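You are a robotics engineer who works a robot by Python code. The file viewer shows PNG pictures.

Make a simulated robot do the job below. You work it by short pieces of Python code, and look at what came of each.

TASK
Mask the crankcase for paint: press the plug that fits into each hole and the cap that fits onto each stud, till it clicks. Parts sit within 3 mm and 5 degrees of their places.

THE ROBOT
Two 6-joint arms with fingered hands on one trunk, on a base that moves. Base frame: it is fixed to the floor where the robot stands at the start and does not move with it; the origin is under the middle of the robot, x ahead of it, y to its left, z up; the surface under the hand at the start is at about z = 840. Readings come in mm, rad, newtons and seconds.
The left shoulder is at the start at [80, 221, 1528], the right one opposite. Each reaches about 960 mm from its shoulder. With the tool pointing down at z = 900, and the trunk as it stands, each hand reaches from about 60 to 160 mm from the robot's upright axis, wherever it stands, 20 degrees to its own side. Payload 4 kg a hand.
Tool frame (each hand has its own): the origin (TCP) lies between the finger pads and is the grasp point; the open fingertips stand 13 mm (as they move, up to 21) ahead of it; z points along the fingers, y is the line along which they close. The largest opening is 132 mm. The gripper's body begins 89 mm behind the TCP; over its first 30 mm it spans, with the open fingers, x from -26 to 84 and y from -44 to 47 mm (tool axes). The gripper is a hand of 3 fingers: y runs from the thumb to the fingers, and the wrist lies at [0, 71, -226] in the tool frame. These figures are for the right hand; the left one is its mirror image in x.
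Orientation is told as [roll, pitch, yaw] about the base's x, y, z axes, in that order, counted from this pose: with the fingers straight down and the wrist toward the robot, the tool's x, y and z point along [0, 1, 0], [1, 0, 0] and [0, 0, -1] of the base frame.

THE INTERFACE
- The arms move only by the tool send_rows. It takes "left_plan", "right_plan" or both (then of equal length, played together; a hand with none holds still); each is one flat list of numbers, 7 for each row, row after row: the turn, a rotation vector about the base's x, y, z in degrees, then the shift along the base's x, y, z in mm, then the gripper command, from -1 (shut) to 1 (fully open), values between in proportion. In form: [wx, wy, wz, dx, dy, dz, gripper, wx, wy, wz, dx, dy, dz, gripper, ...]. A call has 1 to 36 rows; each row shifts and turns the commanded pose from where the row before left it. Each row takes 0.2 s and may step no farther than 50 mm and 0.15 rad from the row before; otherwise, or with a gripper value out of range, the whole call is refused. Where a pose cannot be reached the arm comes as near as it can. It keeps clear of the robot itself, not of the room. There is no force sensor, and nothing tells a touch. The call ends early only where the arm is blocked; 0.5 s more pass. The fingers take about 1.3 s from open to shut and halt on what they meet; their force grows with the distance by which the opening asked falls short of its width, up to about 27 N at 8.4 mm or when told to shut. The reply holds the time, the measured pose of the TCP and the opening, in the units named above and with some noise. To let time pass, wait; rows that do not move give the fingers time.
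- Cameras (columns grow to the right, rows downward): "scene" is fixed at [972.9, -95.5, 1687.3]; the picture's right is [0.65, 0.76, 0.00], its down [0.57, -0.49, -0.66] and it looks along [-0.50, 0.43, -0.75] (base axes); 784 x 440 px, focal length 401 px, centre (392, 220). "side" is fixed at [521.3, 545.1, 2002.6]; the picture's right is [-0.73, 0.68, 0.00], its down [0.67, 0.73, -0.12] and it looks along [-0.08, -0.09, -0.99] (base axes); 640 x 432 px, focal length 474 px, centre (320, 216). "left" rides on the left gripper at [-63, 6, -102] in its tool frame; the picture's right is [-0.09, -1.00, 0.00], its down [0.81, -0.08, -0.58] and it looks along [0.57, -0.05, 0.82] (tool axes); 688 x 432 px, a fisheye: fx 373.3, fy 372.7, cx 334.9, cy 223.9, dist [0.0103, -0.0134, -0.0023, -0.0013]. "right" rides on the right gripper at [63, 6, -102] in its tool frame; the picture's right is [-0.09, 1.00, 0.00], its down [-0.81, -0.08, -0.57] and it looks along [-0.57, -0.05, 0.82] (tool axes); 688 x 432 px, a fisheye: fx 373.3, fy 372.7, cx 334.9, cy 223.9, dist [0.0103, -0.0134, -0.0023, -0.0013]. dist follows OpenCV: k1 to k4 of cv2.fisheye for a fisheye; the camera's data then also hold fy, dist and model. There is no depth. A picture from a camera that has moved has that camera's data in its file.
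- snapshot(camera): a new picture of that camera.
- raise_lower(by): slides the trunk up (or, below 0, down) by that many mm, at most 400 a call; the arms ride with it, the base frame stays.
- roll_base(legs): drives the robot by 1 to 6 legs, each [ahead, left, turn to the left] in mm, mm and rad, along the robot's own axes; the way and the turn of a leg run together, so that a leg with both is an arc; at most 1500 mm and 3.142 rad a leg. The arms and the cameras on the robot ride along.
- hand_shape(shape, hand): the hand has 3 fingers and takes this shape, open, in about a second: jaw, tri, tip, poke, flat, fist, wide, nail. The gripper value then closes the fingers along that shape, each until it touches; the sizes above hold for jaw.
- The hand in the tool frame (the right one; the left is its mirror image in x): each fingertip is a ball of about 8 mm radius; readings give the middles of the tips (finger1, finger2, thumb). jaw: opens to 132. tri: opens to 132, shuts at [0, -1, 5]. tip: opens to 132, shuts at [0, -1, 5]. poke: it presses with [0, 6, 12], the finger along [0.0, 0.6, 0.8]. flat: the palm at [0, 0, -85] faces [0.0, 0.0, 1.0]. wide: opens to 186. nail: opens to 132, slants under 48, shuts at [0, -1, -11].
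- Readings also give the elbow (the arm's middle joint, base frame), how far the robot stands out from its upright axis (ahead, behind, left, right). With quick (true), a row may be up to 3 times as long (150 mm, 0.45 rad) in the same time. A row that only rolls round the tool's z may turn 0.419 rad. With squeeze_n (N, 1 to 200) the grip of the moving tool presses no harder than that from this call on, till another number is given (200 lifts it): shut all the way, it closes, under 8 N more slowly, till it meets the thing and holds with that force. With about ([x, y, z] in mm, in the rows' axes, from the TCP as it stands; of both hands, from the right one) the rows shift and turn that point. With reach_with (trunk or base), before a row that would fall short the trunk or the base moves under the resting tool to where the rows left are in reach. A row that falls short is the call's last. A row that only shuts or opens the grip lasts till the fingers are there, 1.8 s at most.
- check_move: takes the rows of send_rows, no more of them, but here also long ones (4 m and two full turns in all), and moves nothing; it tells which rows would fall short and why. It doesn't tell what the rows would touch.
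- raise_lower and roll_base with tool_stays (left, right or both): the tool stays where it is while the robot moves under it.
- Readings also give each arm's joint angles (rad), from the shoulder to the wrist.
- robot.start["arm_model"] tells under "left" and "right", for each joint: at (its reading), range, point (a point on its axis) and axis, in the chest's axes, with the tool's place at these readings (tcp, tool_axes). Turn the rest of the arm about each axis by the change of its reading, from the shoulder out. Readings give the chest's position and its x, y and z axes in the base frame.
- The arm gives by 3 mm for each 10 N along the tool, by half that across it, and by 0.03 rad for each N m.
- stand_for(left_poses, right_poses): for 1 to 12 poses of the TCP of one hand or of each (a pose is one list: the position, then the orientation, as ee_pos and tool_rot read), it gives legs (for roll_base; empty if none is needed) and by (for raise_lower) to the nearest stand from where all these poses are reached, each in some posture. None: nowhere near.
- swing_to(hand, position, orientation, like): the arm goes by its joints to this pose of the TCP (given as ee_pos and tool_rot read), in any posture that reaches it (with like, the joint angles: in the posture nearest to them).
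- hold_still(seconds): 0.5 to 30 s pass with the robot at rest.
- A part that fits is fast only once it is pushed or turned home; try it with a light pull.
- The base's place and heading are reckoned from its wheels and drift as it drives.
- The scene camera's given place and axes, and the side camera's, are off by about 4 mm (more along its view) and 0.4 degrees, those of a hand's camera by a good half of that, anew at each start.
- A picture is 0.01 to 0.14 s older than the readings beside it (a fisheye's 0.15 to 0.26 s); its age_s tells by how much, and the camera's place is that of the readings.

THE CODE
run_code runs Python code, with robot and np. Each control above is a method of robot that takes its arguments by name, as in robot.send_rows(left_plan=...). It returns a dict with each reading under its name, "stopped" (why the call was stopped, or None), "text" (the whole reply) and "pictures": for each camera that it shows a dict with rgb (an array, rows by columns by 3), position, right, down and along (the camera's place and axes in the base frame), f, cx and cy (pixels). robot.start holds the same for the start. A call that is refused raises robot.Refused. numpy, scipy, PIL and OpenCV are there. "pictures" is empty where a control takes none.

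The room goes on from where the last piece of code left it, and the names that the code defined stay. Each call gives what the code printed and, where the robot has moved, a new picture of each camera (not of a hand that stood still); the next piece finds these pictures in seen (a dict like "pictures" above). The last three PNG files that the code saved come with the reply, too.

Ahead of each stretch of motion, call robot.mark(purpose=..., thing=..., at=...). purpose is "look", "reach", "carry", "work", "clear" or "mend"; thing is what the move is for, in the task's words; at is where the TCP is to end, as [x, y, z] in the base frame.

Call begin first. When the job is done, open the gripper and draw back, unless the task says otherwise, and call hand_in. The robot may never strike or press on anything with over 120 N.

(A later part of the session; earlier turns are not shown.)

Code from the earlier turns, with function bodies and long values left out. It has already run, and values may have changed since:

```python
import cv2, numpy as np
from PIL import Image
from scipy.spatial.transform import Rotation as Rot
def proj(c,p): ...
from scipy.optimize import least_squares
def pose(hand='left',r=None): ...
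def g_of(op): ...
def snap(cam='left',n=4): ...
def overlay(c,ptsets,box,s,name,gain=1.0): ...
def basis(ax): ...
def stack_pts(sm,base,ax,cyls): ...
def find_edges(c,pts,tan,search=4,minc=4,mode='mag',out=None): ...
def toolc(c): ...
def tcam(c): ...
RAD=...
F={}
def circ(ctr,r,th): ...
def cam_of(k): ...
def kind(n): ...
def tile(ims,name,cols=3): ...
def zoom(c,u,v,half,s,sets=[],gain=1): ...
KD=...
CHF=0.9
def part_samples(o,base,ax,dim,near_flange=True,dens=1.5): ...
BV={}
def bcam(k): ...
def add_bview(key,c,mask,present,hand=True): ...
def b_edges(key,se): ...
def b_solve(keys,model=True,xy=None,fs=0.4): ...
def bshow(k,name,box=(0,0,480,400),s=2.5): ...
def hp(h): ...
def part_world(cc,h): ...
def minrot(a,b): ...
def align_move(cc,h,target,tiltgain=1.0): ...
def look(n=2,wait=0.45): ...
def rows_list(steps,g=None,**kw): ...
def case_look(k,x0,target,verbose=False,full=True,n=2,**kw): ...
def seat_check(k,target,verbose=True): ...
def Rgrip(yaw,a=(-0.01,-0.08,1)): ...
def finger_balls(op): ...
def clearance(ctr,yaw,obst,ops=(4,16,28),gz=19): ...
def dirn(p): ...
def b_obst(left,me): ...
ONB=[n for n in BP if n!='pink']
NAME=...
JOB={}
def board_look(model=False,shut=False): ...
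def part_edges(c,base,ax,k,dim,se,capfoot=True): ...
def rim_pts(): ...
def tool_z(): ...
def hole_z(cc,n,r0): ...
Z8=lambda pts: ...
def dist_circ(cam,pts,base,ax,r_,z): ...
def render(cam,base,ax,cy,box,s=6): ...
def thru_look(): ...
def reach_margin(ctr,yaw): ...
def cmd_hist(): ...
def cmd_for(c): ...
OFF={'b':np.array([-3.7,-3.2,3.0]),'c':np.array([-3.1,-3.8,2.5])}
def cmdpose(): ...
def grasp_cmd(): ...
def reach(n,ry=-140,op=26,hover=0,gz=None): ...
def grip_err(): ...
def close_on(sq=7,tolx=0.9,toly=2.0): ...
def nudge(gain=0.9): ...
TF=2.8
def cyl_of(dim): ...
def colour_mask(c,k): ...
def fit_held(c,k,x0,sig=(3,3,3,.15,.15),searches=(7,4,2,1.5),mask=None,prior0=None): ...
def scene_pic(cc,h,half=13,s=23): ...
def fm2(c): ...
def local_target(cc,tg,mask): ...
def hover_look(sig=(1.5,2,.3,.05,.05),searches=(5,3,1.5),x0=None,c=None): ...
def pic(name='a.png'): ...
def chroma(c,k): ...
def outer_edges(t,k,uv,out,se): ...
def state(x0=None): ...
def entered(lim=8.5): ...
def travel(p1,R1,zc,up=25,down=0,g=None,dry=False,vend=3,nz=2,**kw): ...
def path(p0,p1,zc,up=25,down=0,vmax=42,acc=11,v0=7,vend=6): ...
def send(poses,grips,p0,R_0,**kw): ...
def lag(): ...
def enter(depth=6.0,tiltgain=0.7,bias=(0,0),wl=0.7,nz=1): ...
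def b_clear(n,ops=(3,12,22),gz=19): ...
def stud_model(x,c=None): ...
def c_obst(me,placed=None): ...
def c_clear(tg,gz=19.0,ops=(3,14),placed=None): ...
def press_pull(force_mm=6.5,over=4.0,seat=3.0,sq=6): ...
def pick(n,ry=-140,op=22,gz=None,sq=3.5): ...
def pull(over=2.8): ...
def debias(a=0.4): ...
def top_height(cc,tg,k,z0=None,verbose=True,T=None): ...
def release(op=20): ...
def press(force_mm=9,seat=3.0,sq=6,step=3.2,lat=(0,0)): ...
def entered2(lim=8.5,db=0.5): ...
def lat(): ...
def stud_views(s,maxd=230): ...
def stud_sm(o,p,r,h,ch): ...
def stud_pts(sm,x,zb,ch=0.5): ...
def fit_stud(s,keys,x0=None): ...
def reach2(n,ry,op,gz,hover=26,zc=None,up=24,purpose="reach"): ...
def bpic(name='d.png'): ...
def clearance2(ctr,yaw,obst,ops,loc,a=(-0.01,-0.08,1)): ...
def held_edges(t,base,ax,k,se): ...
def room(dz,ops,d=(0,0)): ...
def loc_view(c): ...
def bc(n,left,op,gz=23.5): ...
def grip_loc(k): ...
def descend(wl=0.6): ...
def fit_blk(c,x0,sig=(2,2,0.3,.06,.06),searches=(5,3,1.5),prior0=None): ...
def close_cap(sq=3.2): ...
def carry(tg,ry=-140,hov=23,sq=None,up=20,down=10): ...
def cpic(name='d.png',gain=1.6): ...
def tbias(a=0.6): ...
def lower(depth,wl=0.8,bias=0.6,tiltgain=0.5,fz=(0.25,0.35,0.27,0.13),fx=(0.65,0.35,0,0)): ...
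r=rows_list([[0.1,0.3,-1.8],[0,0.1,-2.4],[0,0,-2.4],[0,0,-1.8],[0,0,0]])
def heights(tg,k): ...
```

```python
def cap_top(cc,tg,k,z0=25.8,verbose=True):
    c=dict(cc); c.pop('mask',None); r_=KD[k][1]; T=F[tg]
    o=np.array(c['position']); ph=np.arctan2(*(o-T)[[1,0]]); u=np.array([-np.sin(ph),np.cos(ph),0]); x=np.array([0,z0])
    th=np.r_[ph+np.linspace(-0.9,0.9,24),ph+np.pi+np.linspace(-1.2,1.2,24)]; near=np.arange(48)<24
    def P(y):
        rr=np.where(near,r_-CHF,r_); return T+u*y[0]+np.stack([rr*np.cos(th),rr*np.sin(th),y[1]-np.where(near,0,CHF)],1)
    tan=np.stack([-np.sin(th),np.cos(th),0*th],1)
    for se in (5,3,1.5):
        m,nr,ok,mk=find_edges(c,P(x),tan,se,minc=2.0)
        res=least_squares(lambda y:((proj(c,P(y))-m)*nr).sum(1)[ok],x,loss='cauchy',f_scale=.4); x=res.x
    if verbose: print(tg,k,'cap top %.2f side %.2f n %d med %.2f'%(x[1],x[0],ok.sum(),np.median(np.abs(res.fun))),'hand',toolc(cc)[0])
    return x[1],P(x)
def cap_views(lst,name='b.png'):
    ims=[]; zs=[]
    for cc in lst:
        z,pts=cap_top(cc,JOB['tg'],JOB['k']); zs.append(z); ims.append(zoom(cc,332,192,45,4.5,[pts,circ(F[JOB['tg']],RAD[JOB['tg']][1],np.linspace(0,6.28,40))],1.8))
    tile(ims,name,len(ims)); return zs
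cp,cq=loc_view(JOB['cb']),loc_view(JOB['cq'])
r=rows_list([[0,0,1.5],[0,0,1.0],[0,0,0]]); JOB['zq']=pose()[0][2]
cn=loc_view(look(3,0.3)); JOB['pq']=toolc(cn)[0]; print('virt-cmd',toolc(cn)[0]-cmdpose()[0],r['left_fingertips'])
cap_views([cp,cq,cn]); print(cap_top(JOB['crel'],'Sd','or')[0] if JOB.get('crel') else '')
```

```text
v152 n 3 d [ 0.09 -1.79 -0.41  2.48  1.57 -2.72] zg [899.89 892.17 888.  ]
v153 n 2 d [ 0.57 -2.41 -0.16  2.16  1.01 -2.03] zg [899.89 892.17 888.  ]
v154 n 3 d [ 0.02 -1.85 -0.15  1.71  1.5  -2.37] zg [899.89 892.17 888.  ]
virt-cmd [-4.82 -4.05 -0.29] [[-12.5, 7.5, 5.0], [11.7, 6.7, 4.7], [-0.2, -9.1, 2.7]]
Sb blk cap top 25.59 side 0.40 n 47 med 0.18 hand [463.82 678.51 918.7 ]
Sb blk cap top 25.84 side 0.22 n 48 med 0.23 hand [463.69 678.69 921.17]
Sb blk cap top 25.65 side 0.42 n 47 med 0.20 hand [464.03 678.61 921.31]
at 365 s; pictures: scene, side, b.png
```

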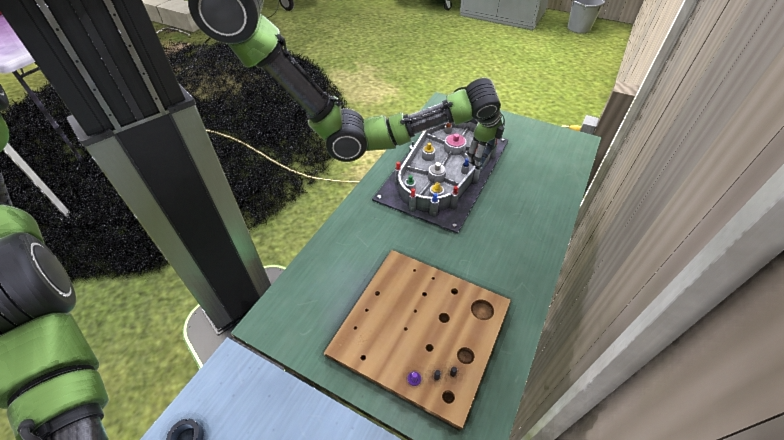

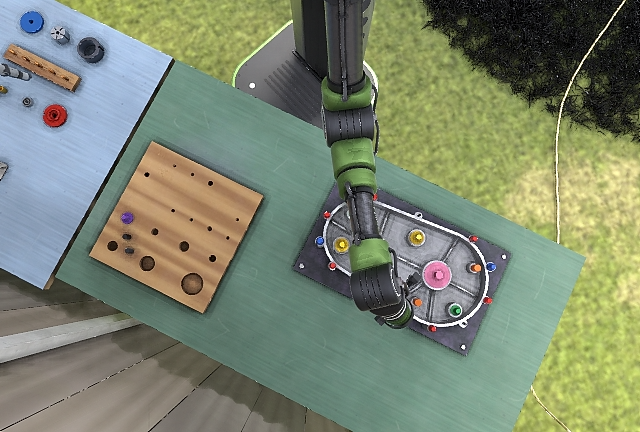

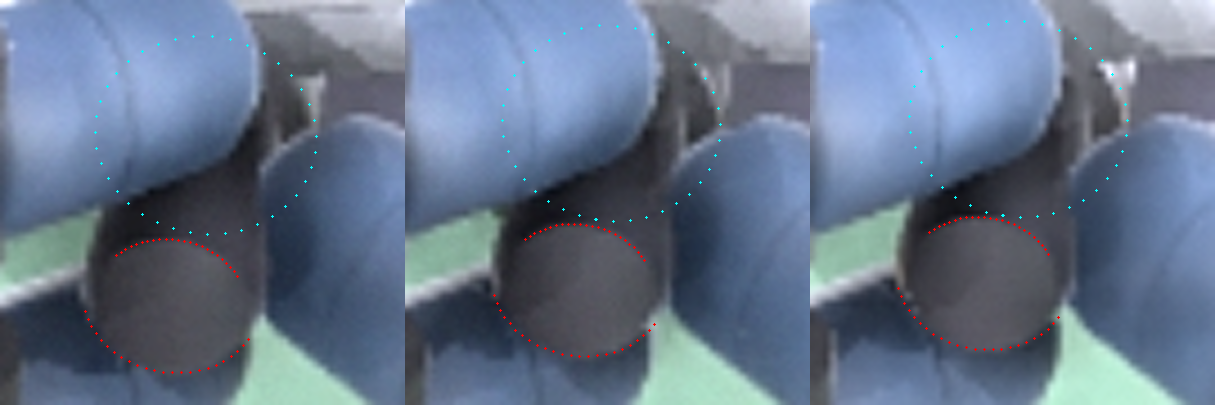

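```python
def release_cap(op=16):
    robot.mark(purpose="clear",thing=NAME[JOB['k']],at=np.round(pose()[0]+[0,0,3],0).tolist())
    r=rows_list([[0,0,0,0,0,0,g_of(op)]]); z=pose()[0][2]-JOB['zq']
    ONB.remove(JOB['n']); cc,pts=seat_check(JOB['k'],JOB['tg'])
    print('sprang up by reading %.1f, by picture %.1f'%(z,toolc(cc)[0][2]-JOB['pq'][2]),'open',r['left_opening'])
    JOB['crel']=cc; return cap_views([cc])[0]
z=release_cap(16)
if abs(z-25.7)<0.8:
    OFF['b']=np.array([-5.4,-3.0,3.8])
    cc=reach2('blk2',-158,op=19.5,gz=23,up=30); bpic()
    if 'blk2' in BV[JOB['key']]['obs']:
        descend(0.75); bpic(); print(grip_err())
```

```text
v155 n 4 d [ 0.25 -2.21  0.13  1.81  1.29 -1.67] zg [899.86 892.14 887.98]
seated blk Sb offset [-0.1  -0.47  2.26] lean [0.77 0.63] med 0.21 63 89
sprang up by reading 2.9, by picture 3.2 open 18.4
Sb blk cap top 25.64 side 0.15 n 47 med 0.21 hand [465.58 678.58 924.47]
rows 24 reading-cmd [-5.26 -2.31  3.96] None
b156 d [-1.25 -0.34  1.26  1.79 -2.48 -1.35] med 0.22 ['blk1', 'blk2'] part in hand frame [  0.75   2.07 -50.09]
virt-cmd [-5.89 -3.63  5.01]
over the grasp by [-0.49 -0.63 27.21]
descend [  0.18   0.1  -26.91]
b157 d [-1.65 -0.55  1.35  1.65 -2.2  -1.53] med 0.34 ['blk1', 'blk2'] part in hand frame [  1.62   0.23 -23.51]
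virt-cmd [-6.91 -2.78  5.3 ]
(array([  1.62,   0.23, -23.51]), array([ 1.12,  0.91, -0.51]))
at 373 s; pictures: scene, left, side, b.png, d.png
```

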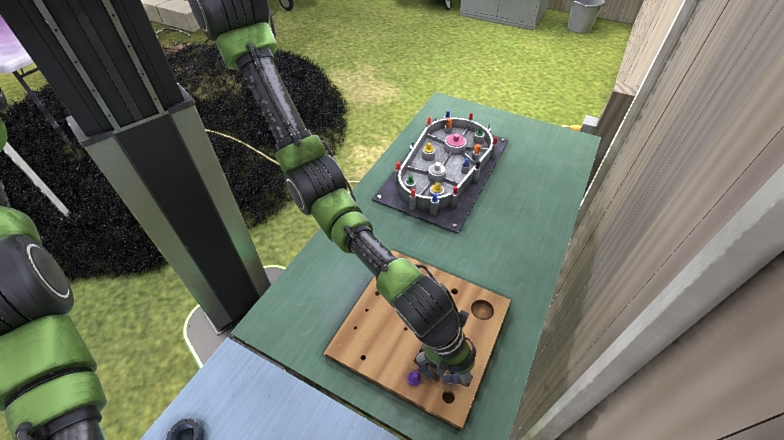

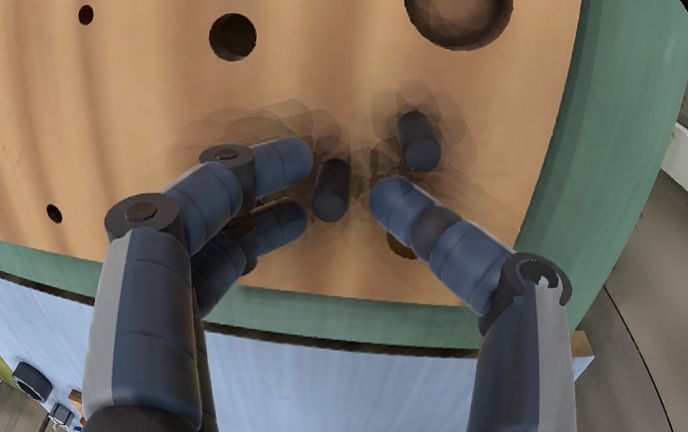

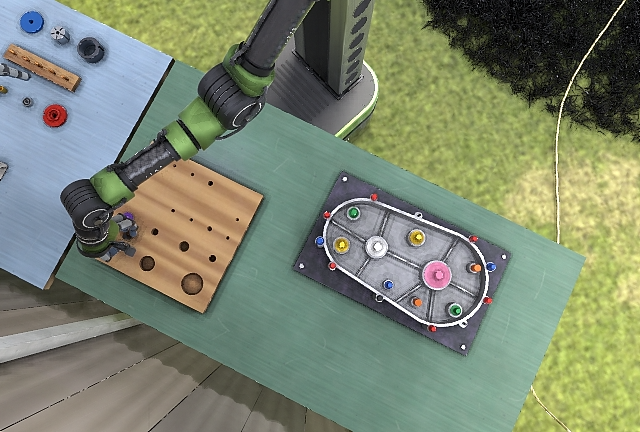

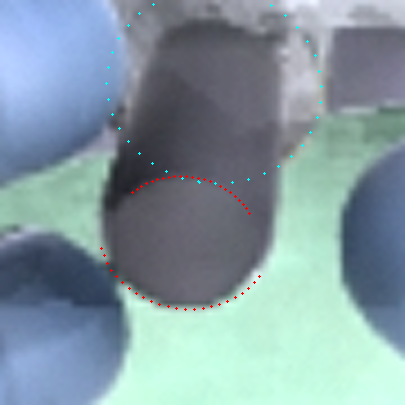

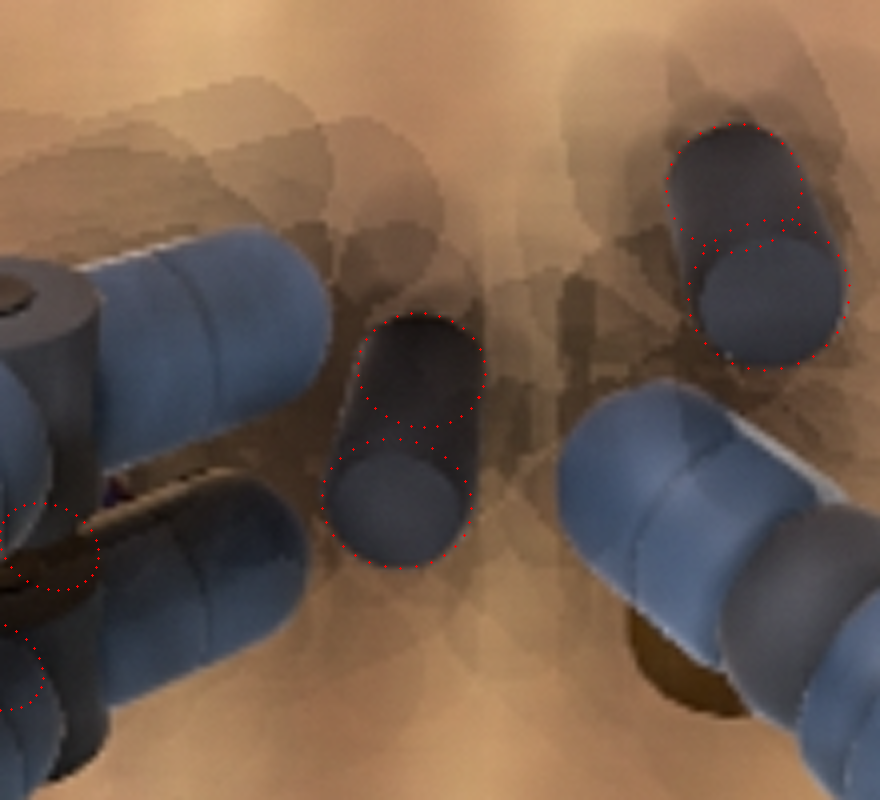

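```python
h=close_cap()
```

```text
t 374.9 stopped None L [810.9, 169.9, 881.2] [-0.011, -0.091, -2.796] open 3.9 tips [[-12.1, 6.3, 3.5], [11.8, 9.6, 4.8], [-0.1, -10.2, 2.9]]
held [  2.04   0.64 -23.49] tilt [-0.65 -4.74] med 0.32 frac 0.46 sd [0.49 0.41 0.29] [1.1  1.11]
at 375 s; pictures: scene, left, side, a.png
```

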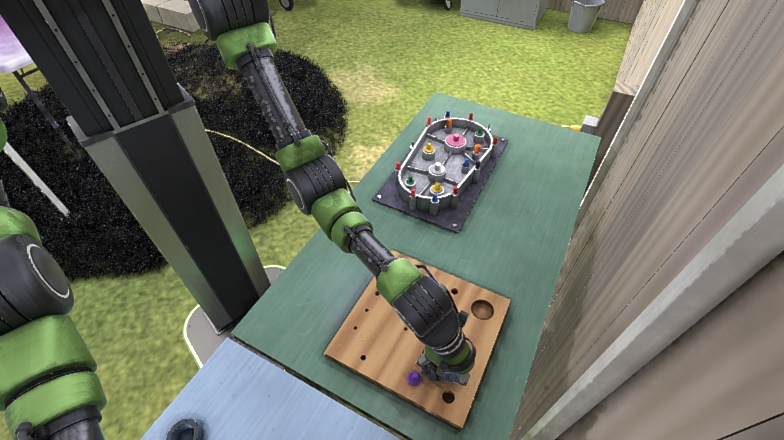

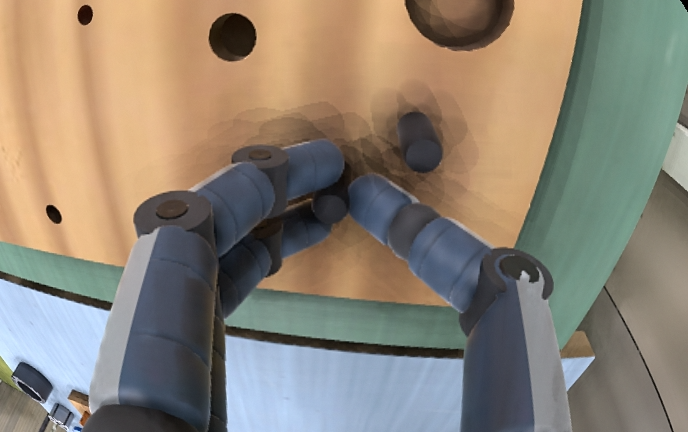

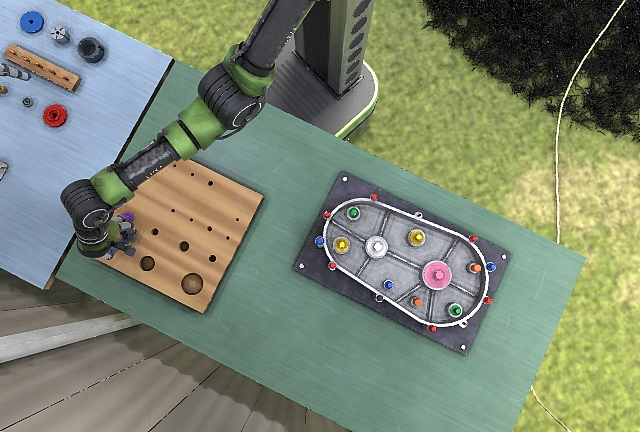

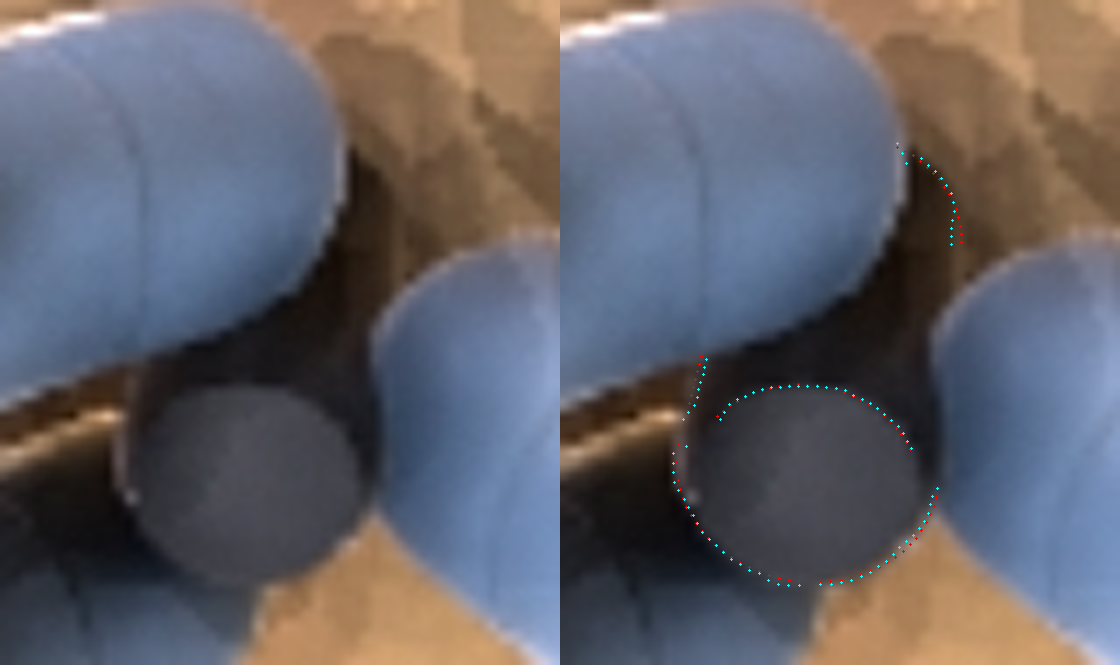

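```python
carry('Sc',-145,hov=31,up=42)
cc,h=hover_look(sig=(2,2,.3,.05,.05),searches=(5,3,1.5)); cpic()
```

```text
rows 28 reading-cmd [-5.15 -3.18  2.54] None
t 381.3 stopped None L [262.7, 602.7, 954.7] [-0.016, -0.089, -1.21] open 0.4 tips [[-12.3, 6.7, 5.3], [12.0, 8.5, 4.3], [0.1, -9.3, 3.9]]
held [  1.38   0.32 -23.49] tilt [-0.22 -6.92] med 0.30 frac 0.29 sd [0.76 0.27 0.3 ] [1.78 0.8 ]
v158 n 4 d [ 1.29 -0.94  0.99  3.08  0.63 -0.41] zg [899.88 892.16 888.  ]
virt-cmd [-4.01 -3.74  4.29] local target [-0.05 -0.03  0.  ] 63 part-target [-0.94  0.14 33.11] lean [ 1.28 -1.78] ['L1', 'L8', 'Sc', 'Sd']
at 381 s; pictures: scene, left, side, d.png
```

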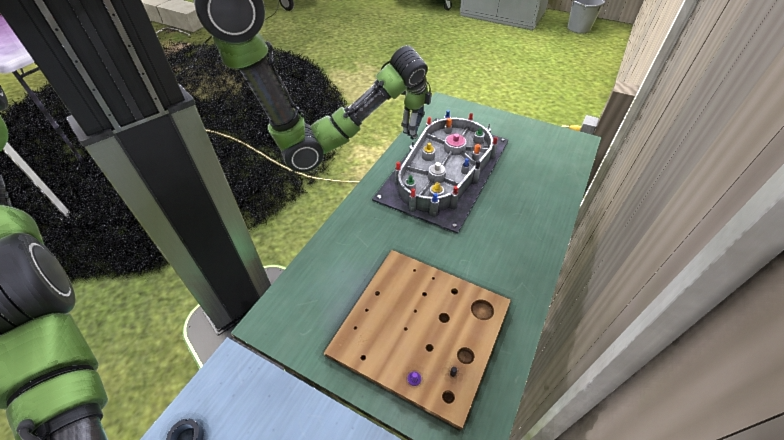

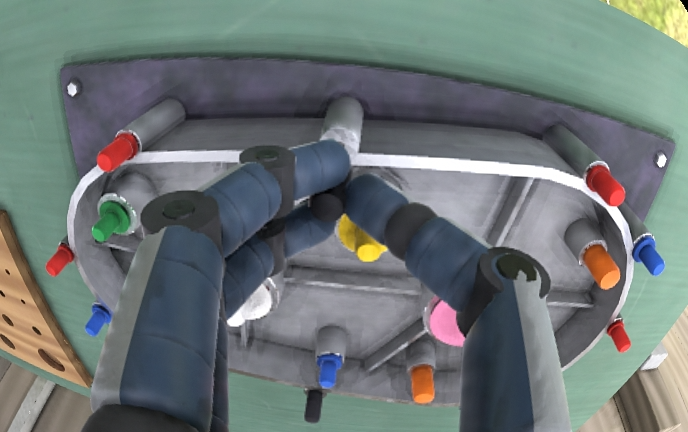

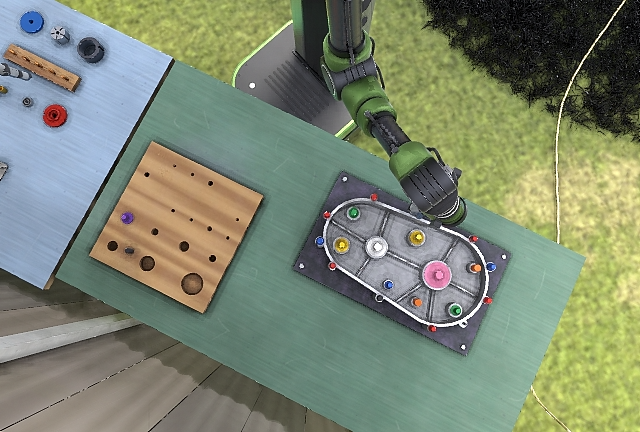

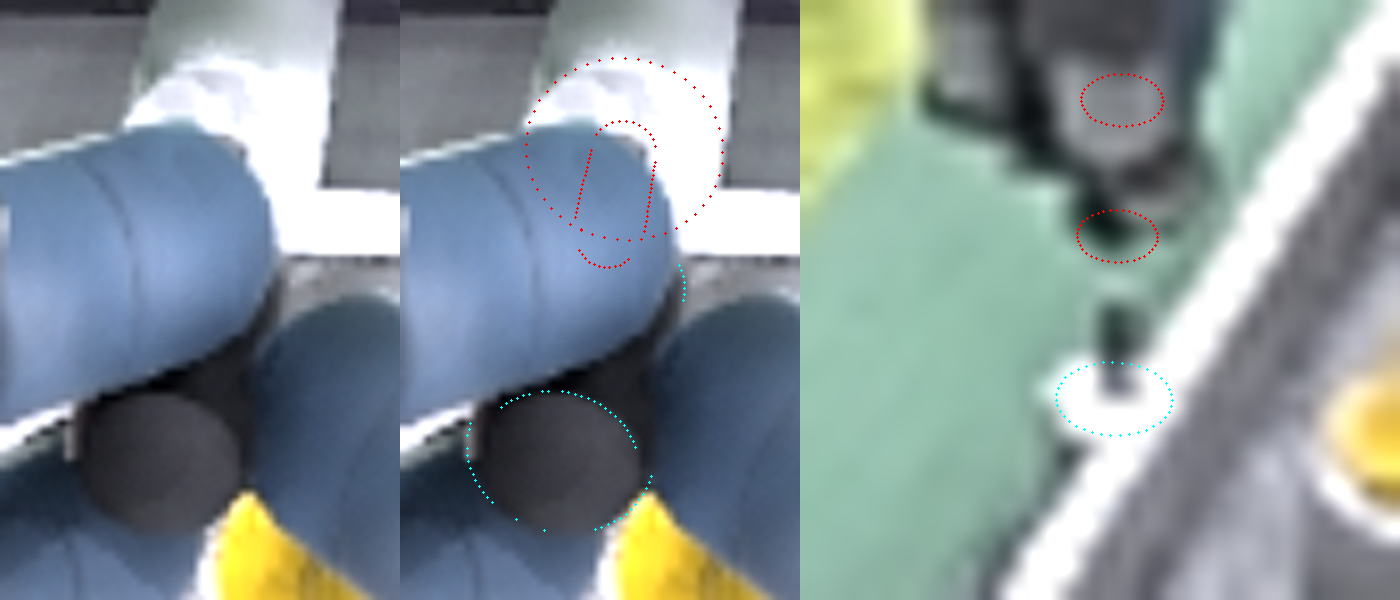

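```python
c=look(10,0); t=tcam(c)
def cap_outline(x,k='blk',t=t):
    ax=np.r_[x[3:],1]; o=np.array(t['position']); sm=part_samples(o,np.array(x[:3]),ax,KD[k],dens=2.5); return stack_pts(sm,np.array(x[:3]),ax,cyl_of(KD[k]))[0]
xa=JOB['h']['x']; xb=np.array([4.0,0.4,-23.5,np.radians(-6.8),xa[4]])
i0=overlay(t,[],(300,150,365,230),9,None,2.2); i1=overlay(t,[cap_outline(xa),cap_outline(xb)],(300,150,365,230),9,None,2.2)
Image.fromarray(np.hstack([i0,i1])).save('a.png')
scx=snap('scene',24); scam=dict(cam_of('sc'),rgb=scx['rgb']); cc=cam_of(JOB['ck']); th=np.linspace(0,6.28,40)
def ringw(x):
    w_,ax=part_world(cc,dict(x=np.array(x))); a,b,_=basis(ax); return w_-TF*ax+6.15*(np.outer(np.cos(th),a)+np.outer(np.sin(th),b))
u,v=proj(scam,F['Sc']+[0,0,20])
tile([zoom(scam,u,v,11,28,[],1.2),zoom(scam,u,v,11,28,[ringw(xa),ringw(xb),np.vstack([circ(F['Sc'],9,th),circ(F['Sc']+[0,0,20],3,th)])],1.2)],'c.png',2)
```

```text
at 381 s; pictures: a.png, c.png
```

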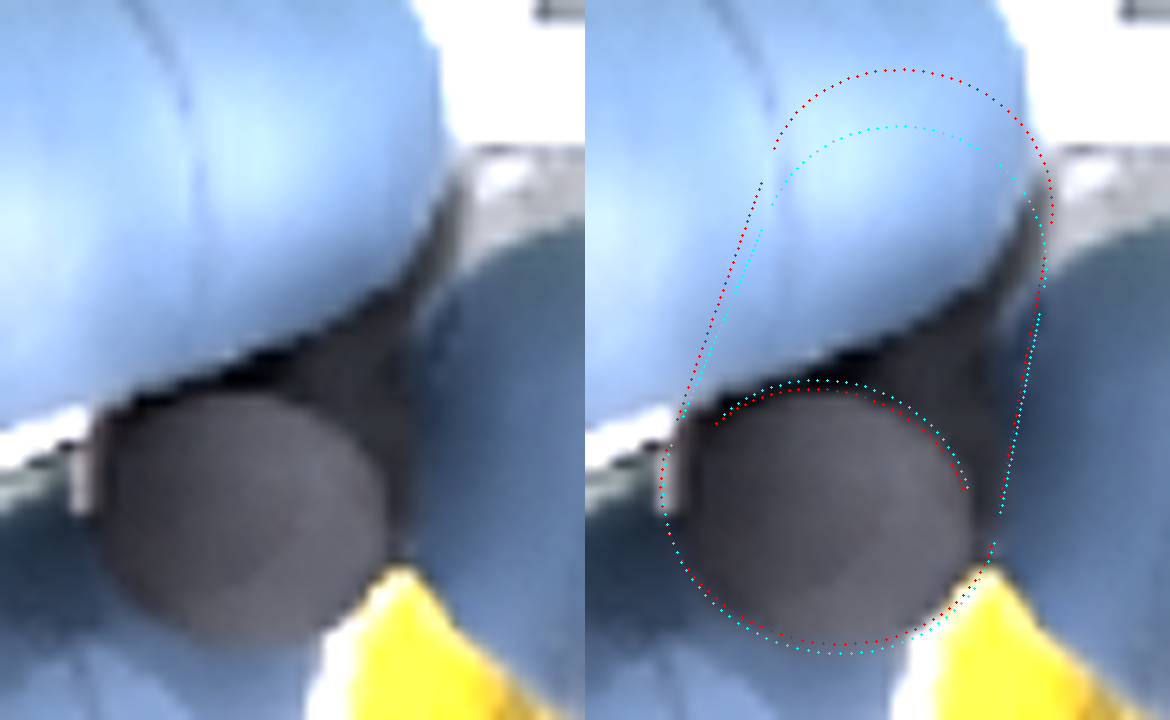

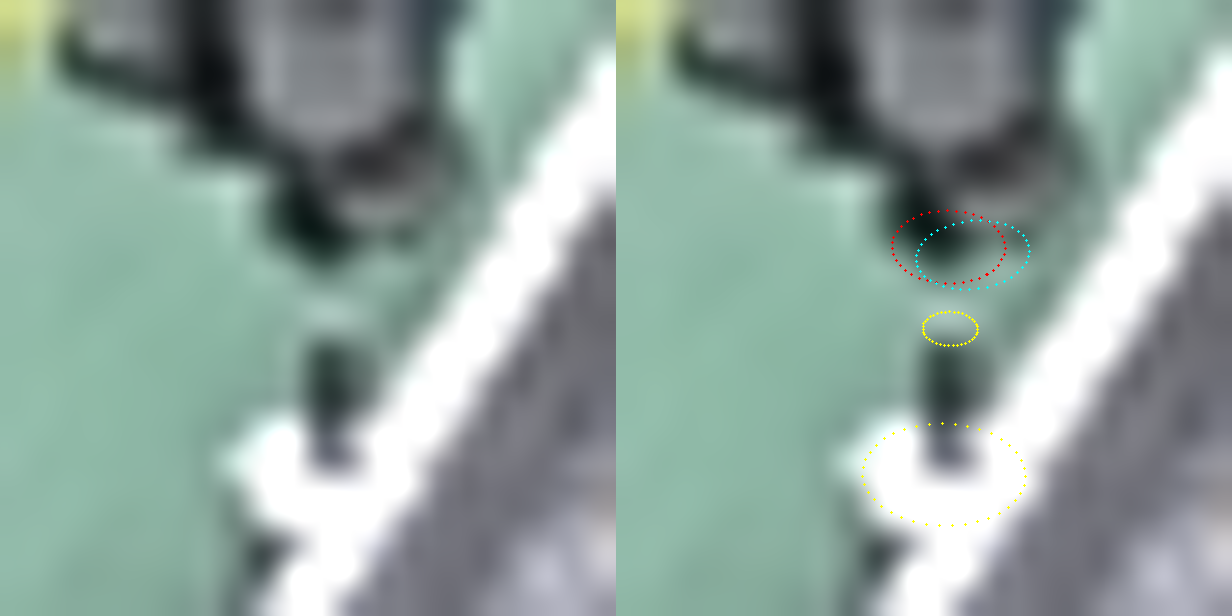

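```python
lower(26.3,wl=0.8,bias=0.7,tiltgain=0.7)
cc,h=hover_look(sig=(1,1,.3,.025,.03),searches=(4,2,1.5),x0=JOB['h']['x']); cpic(); print(tbias())
```

```text
lower [ 1.15  0.75 -6.86] [-1.24 -0.89  0.  ]
lag -0.51 None open 0.4 [[-12.3, 6.7, 5.3], [12.0, 8.5, 4.3], [0.1, -9.3, 3.9]]
held [  1.3    0.48 -23.49] tilt [ 0.12 -7.25] med 0.25 frac 0.28 sd [0.55 0.27 0.29] [1.22 0.78]
v159 n 3 d [ 0.76 -2.06  0.89  2.67  1.76 -2.88] zg [899.83 892.11 887.94]
virt-cmd [-3.78 -3.37  4.02] local target [0.04 0.07 0.  ] 53 part-target [ 0.6   0.84 26.06] lean [ 0.82 -0.9 ] ['L8', 'Sc', 'Sd']
(np.float64(0.5626439251277856), np.float64(0.20837351803307888))
at 382 s; pictures: scene, left, side, d.png
```

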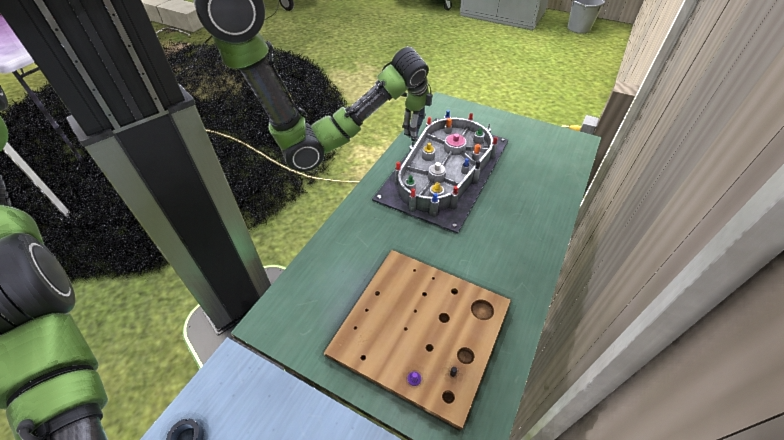

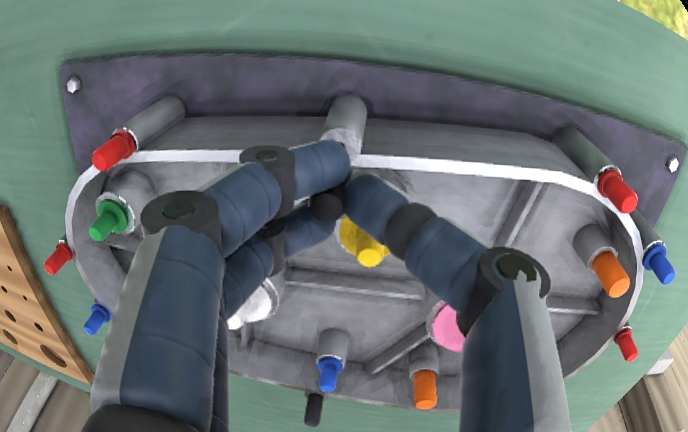

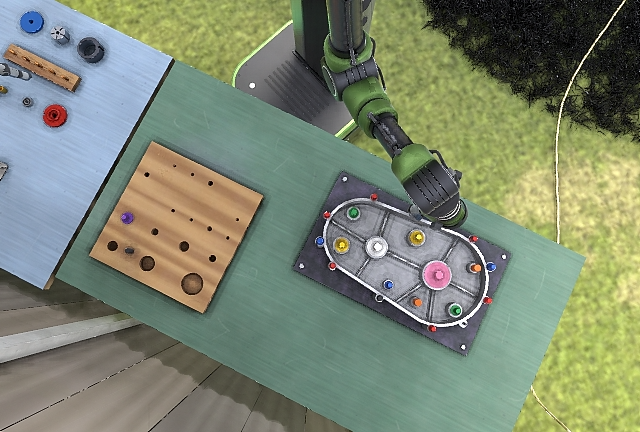

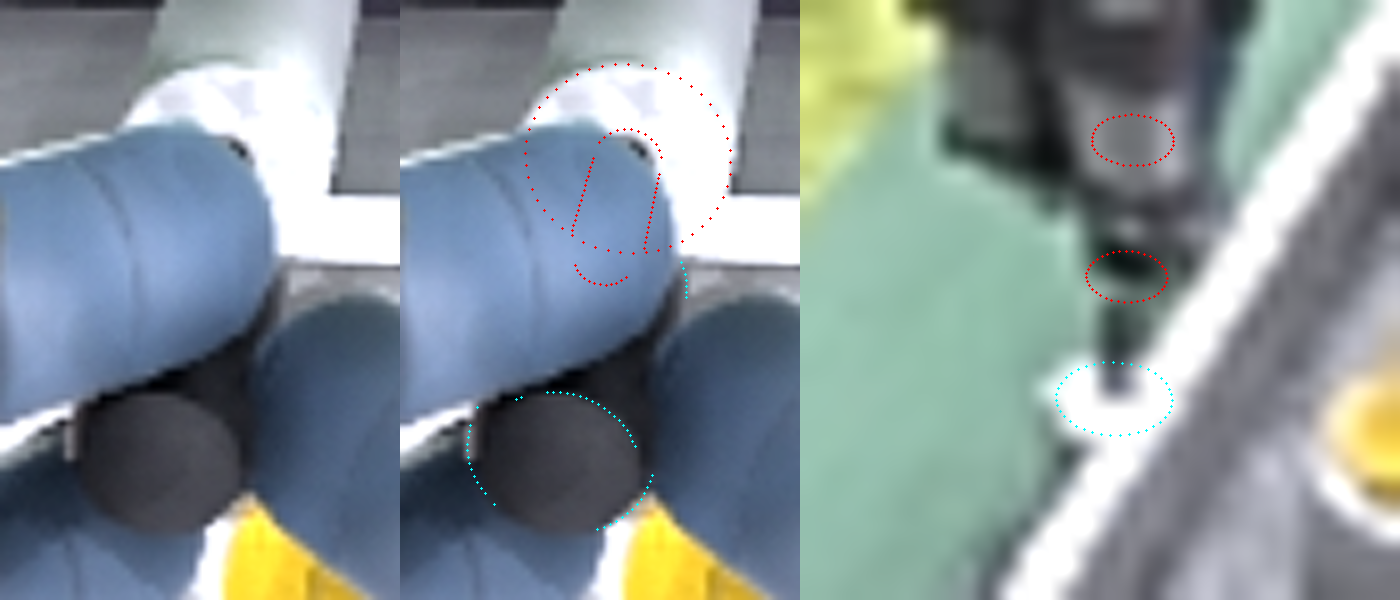

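```python
r=rows_list([[0,-0.25,-1.8],[0,-0.1,-2.4],[0,0,-2.4],[0,0,-1.8],[0,0,0]]); print('lag',lag(),r['left_fingertips'])
cc,h=hover_look(sig=(1.5,1.5,0.8,.04,.05),searches=(6,4,2,1.5),x0=JOB['h']['x']); cpic(); print(cap_top(cc,'Sc','blk',z0=40.5)[0])
```

```text
lag -1.610978721612514 [[-12.3, 6.7, 5.3], [12.0, 8.5, 4.3], [0.1, -9.3, 3.9]]
held [  1.57   0.01 -23.34] tilt [-1.22 -6.24] med 0.39 frac 0.27 sd [0.89 0.28 0.71] [1.75 0.84]
v160 n 5 d [ 0.58 -2.11  1.4   2.79  0.67 -2.14] zg [899.78 892.06 887.89]
virt-cmd [-4.54 -3.49  4.4 ] local target [-0.23  0.12  0.  ] 16 part-target [ 0.58 -0.01 18.3 ] lean [-0.89 -0.37] ['Hg2', 'L7', 'L8', 'Sd', 'Se']
Sc blk cap top 41.44 side -0.20 n 43 med 0.35 hand [264.46 602.79 941.3 ]
41.443298366986134
at 384 s; pictures: scene, left, side, d.png
```

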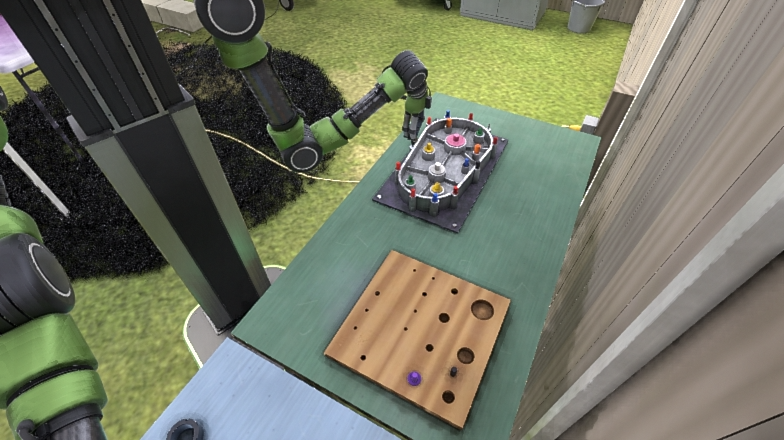

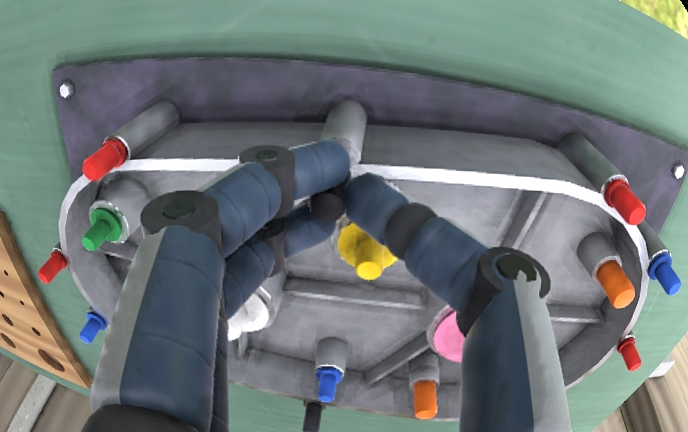

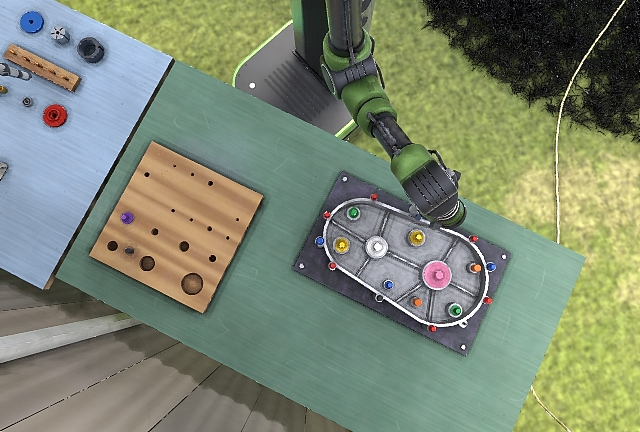

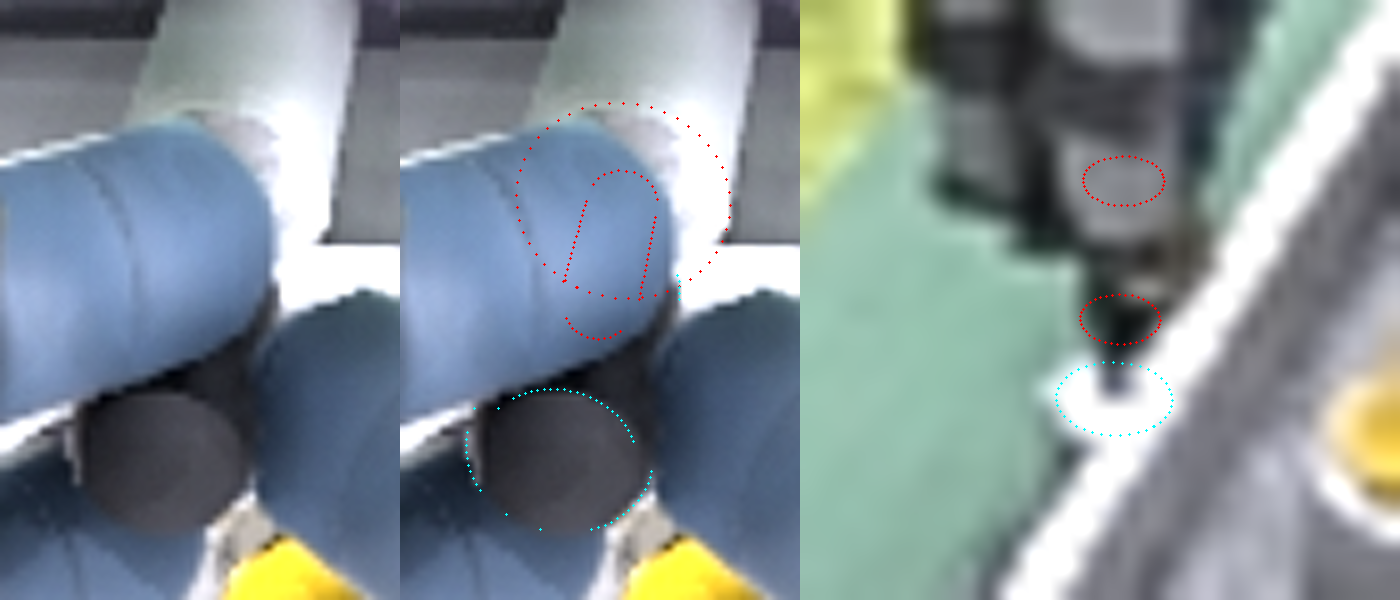

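```python
if press(9,seat=2.5,sq=5.5):
    pull(3.8); cap_views([loc_view(JOB['cb']),loc_view(JOB['cq'])]); print('virt-cmd',JOB['pq']-cmdpose()[0])
```

```text
v161 n 4 d [ 1.14 -1.36  0.29  1.92  1.55 -1.71] zg [899.78 892.06 887.89]
PRESS to go was 15.8, hand moved [  1.39   0.79 -22.56] lag 2.2 None 0.5 [[-12.0, 5.1, 4.6], [11.6, 6.1, 4.8], [-0.4, -7.1, 2.9]]
v162 n 5 d [ 1.58 -0.82 -0.39  1.58  1.27 -1.85] zg [899.78 892.06 887.89]
PULL hand moved [-0.18 -0.    1.04] by reading 1.0 lag -2.8 None [[-12.0, 5.1, 4.6], [11.7, 6.4, 4.7], [0.3, -9.5, 3.2]]
HELD
v163 n 4 d [ 1.14 -1.36  0.29  1.92  1.55 -1.71] zg [899.78 892.06 887.89]
v164 n 5 d [ 1.58 -0.82 -0.39  1.58  1.27 -1.85] zg [899.78 892.06 887.89]
Sc blk cap top 26.03 side 0.28 n 46 med 0.17 hand [265.84 603.58 918.74]
Sc blk cap top 25.76 side 0.09 n 48 med 0.15 hand [265.67 603.58 919.78]
virt-cmd [-3.34 -2.7  -0.16]
at 386 s; pictures: scene, left, side, c.png, b.png
```

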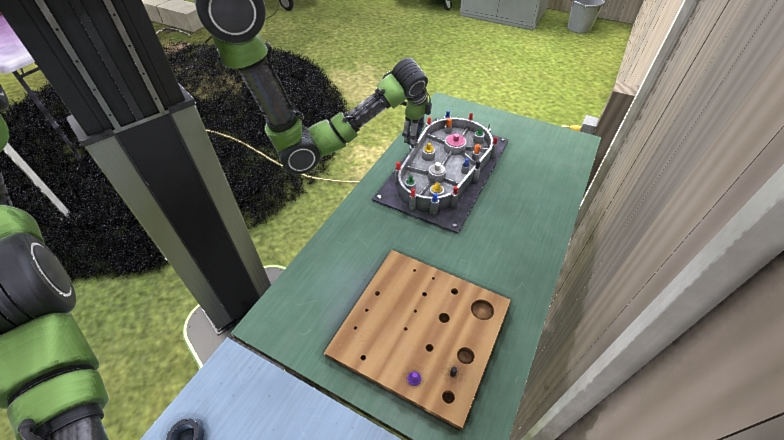

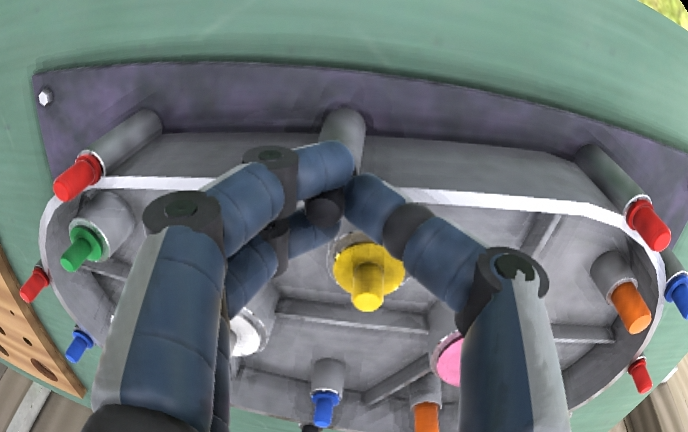

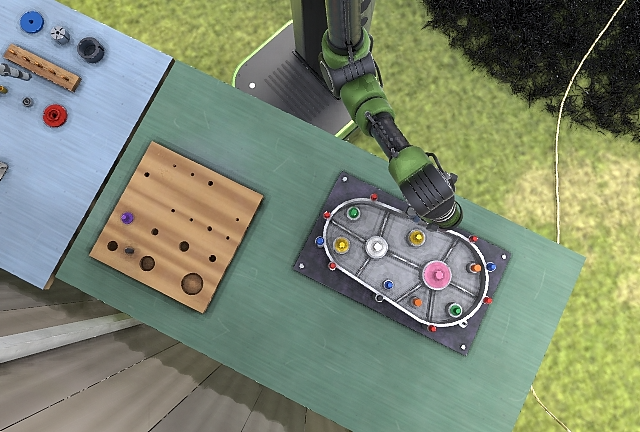

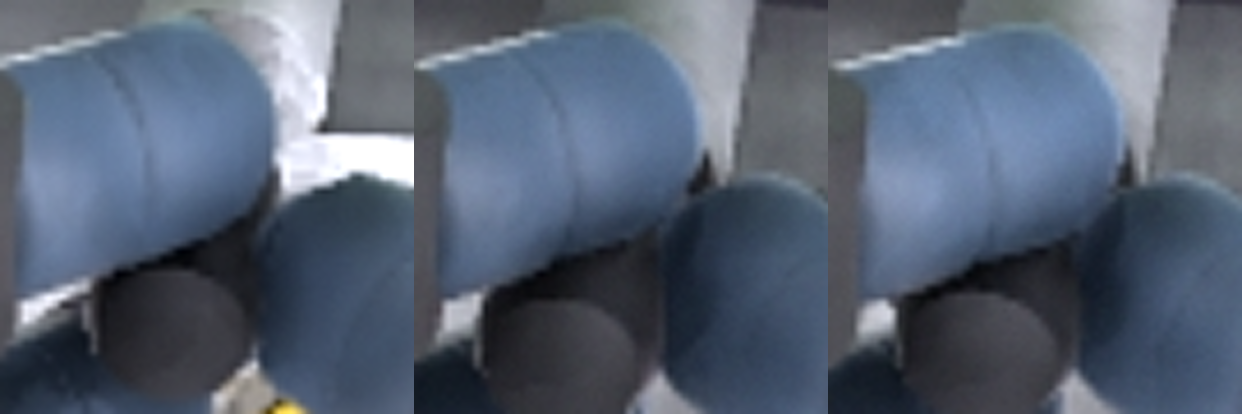

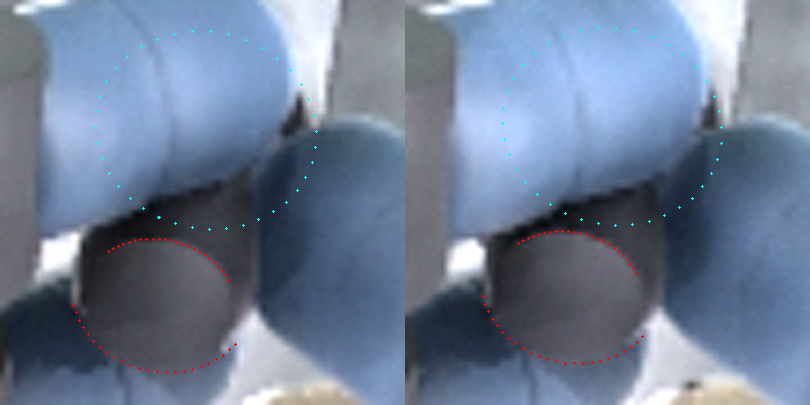

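```python
z=release_cap(16)
if abs(z-25.7)<0.8:
    OFF['b']=np.array([-6.4,-3.0,4.8])
    cc=reach2('blk1',-145,op=20,gz=22.5,up=30); bpic()
    if 'blk1' in BV[JOB['key']]['obs']:
        descend(0.55); bpic(); print(grip_err())
```

```text
v165 n 4 d [ 1.93 -1.7  -0.05  1.33  0.14 -2.36] zg [899.72 892.   887.83]
seated blk Sc offset [-0.19 -0.3   3.31] lean [ 0.22 -0.24] med 0.17 81 89
sprang up by reading 2.2, by picture 3.1 open 17.5
Sc blk cap top 26.00 side 0.32 n 48 med 0.12 hand [266.48 602.09 922.83]
rows 26 reading-cmd [-4.25 -2.58  4.06] None
b166 d [-1.4  -1.24  0.6   1.52 -0.6  -1.67] med 0.34 ['blk1'] part in hand frame [ -0.27   1.09 -47.69]
virt-cmd [-5.83 -4.14  4.05]
over the grasp by [ 0.57 -1.14 25.25]
descend [ -0.52   0.33 -25.59]
b167 d [-1.36 -1.36  0.88  2.27 -1.52 -1.69] med 0.33 ['blk1'] part in hand frame [  0.95  -1.48 -22.18]
virt-cmd [-5.99 -2.95  4.02]
(array([  0.95,  -1.48, -22.18]), array([ 0.45, -0.76,  0.32]))
at 395 s; pictures: scene, left, side, b.png, d.png
```

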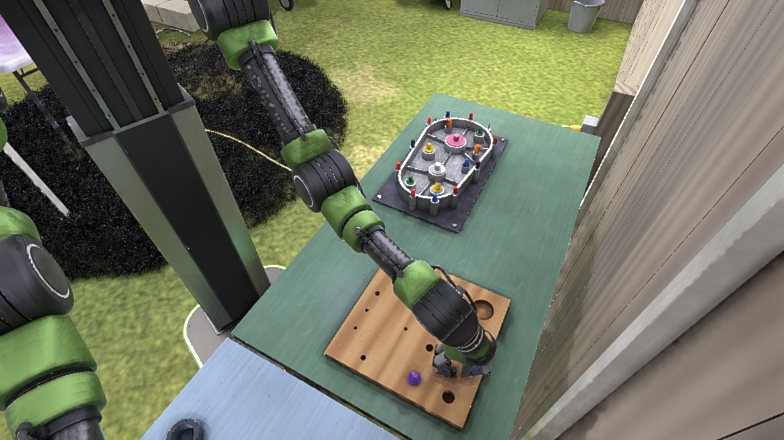

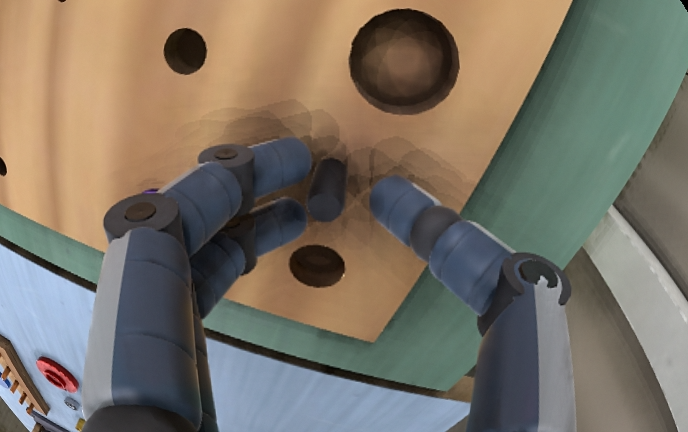

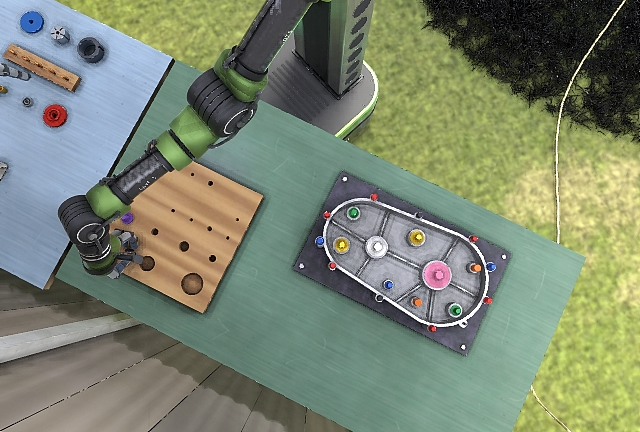

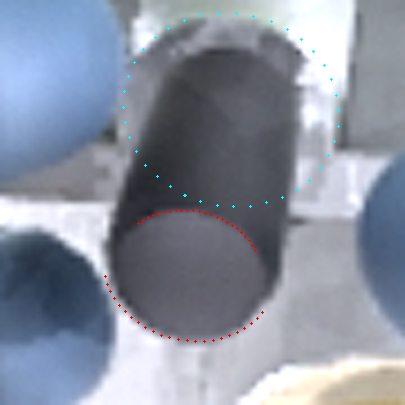

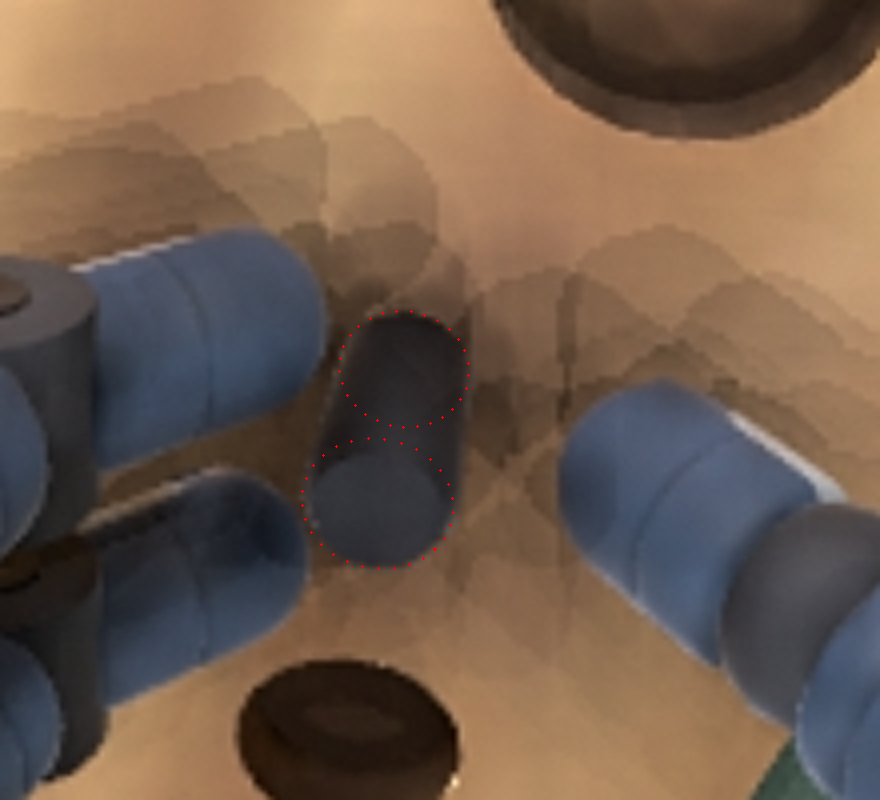

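```python
h=close_cap(3.0)
print([(ry,)+clearance2(F['Sa']+[0,0,2.8],dirn(F['Sa'])+ry,c_obst('Sa'),(1,16),[h['x'][0],h['x'][1],gz_],a=np.r_[h['x'][3:],1])[:2] for gz_ in (-22,-17) for ry in (-168,-164,-160,-110,-104)])
```

```text
t 396.7 stopped None L [828.3, 201.4, 880.3] [-0.012, -0.082, -2.524] open 1.0 tips [[-12.4, 8.4, 5.8], [12.2, 9.9, 6.6], [0.1, -8.6, 3.2]]
held [  0.84  -0.36 -22.18] tilt [-0.98 -3.36] med 0.17 frac 0.52 sd [0.37 0.31 0.29] [0.82 0.86]
[(-168, 3.6, 'Hg1'), (-164, 2.7, 'Hg1'), (-160, 2.0, 'Hg1'), (-110, 5.5, 'Hg1'), (-104, 6.4, 'Hg1'), (-168, 0.8, 'Hg1'), (-164, -0.0, 'Hg1'), (-160, -0.8, 'Hg1'), (-110, 4.0, 'rim'), (-104, 3.9, 'rim')]
at 397 s; pictures: scene, left, side, a.png
```

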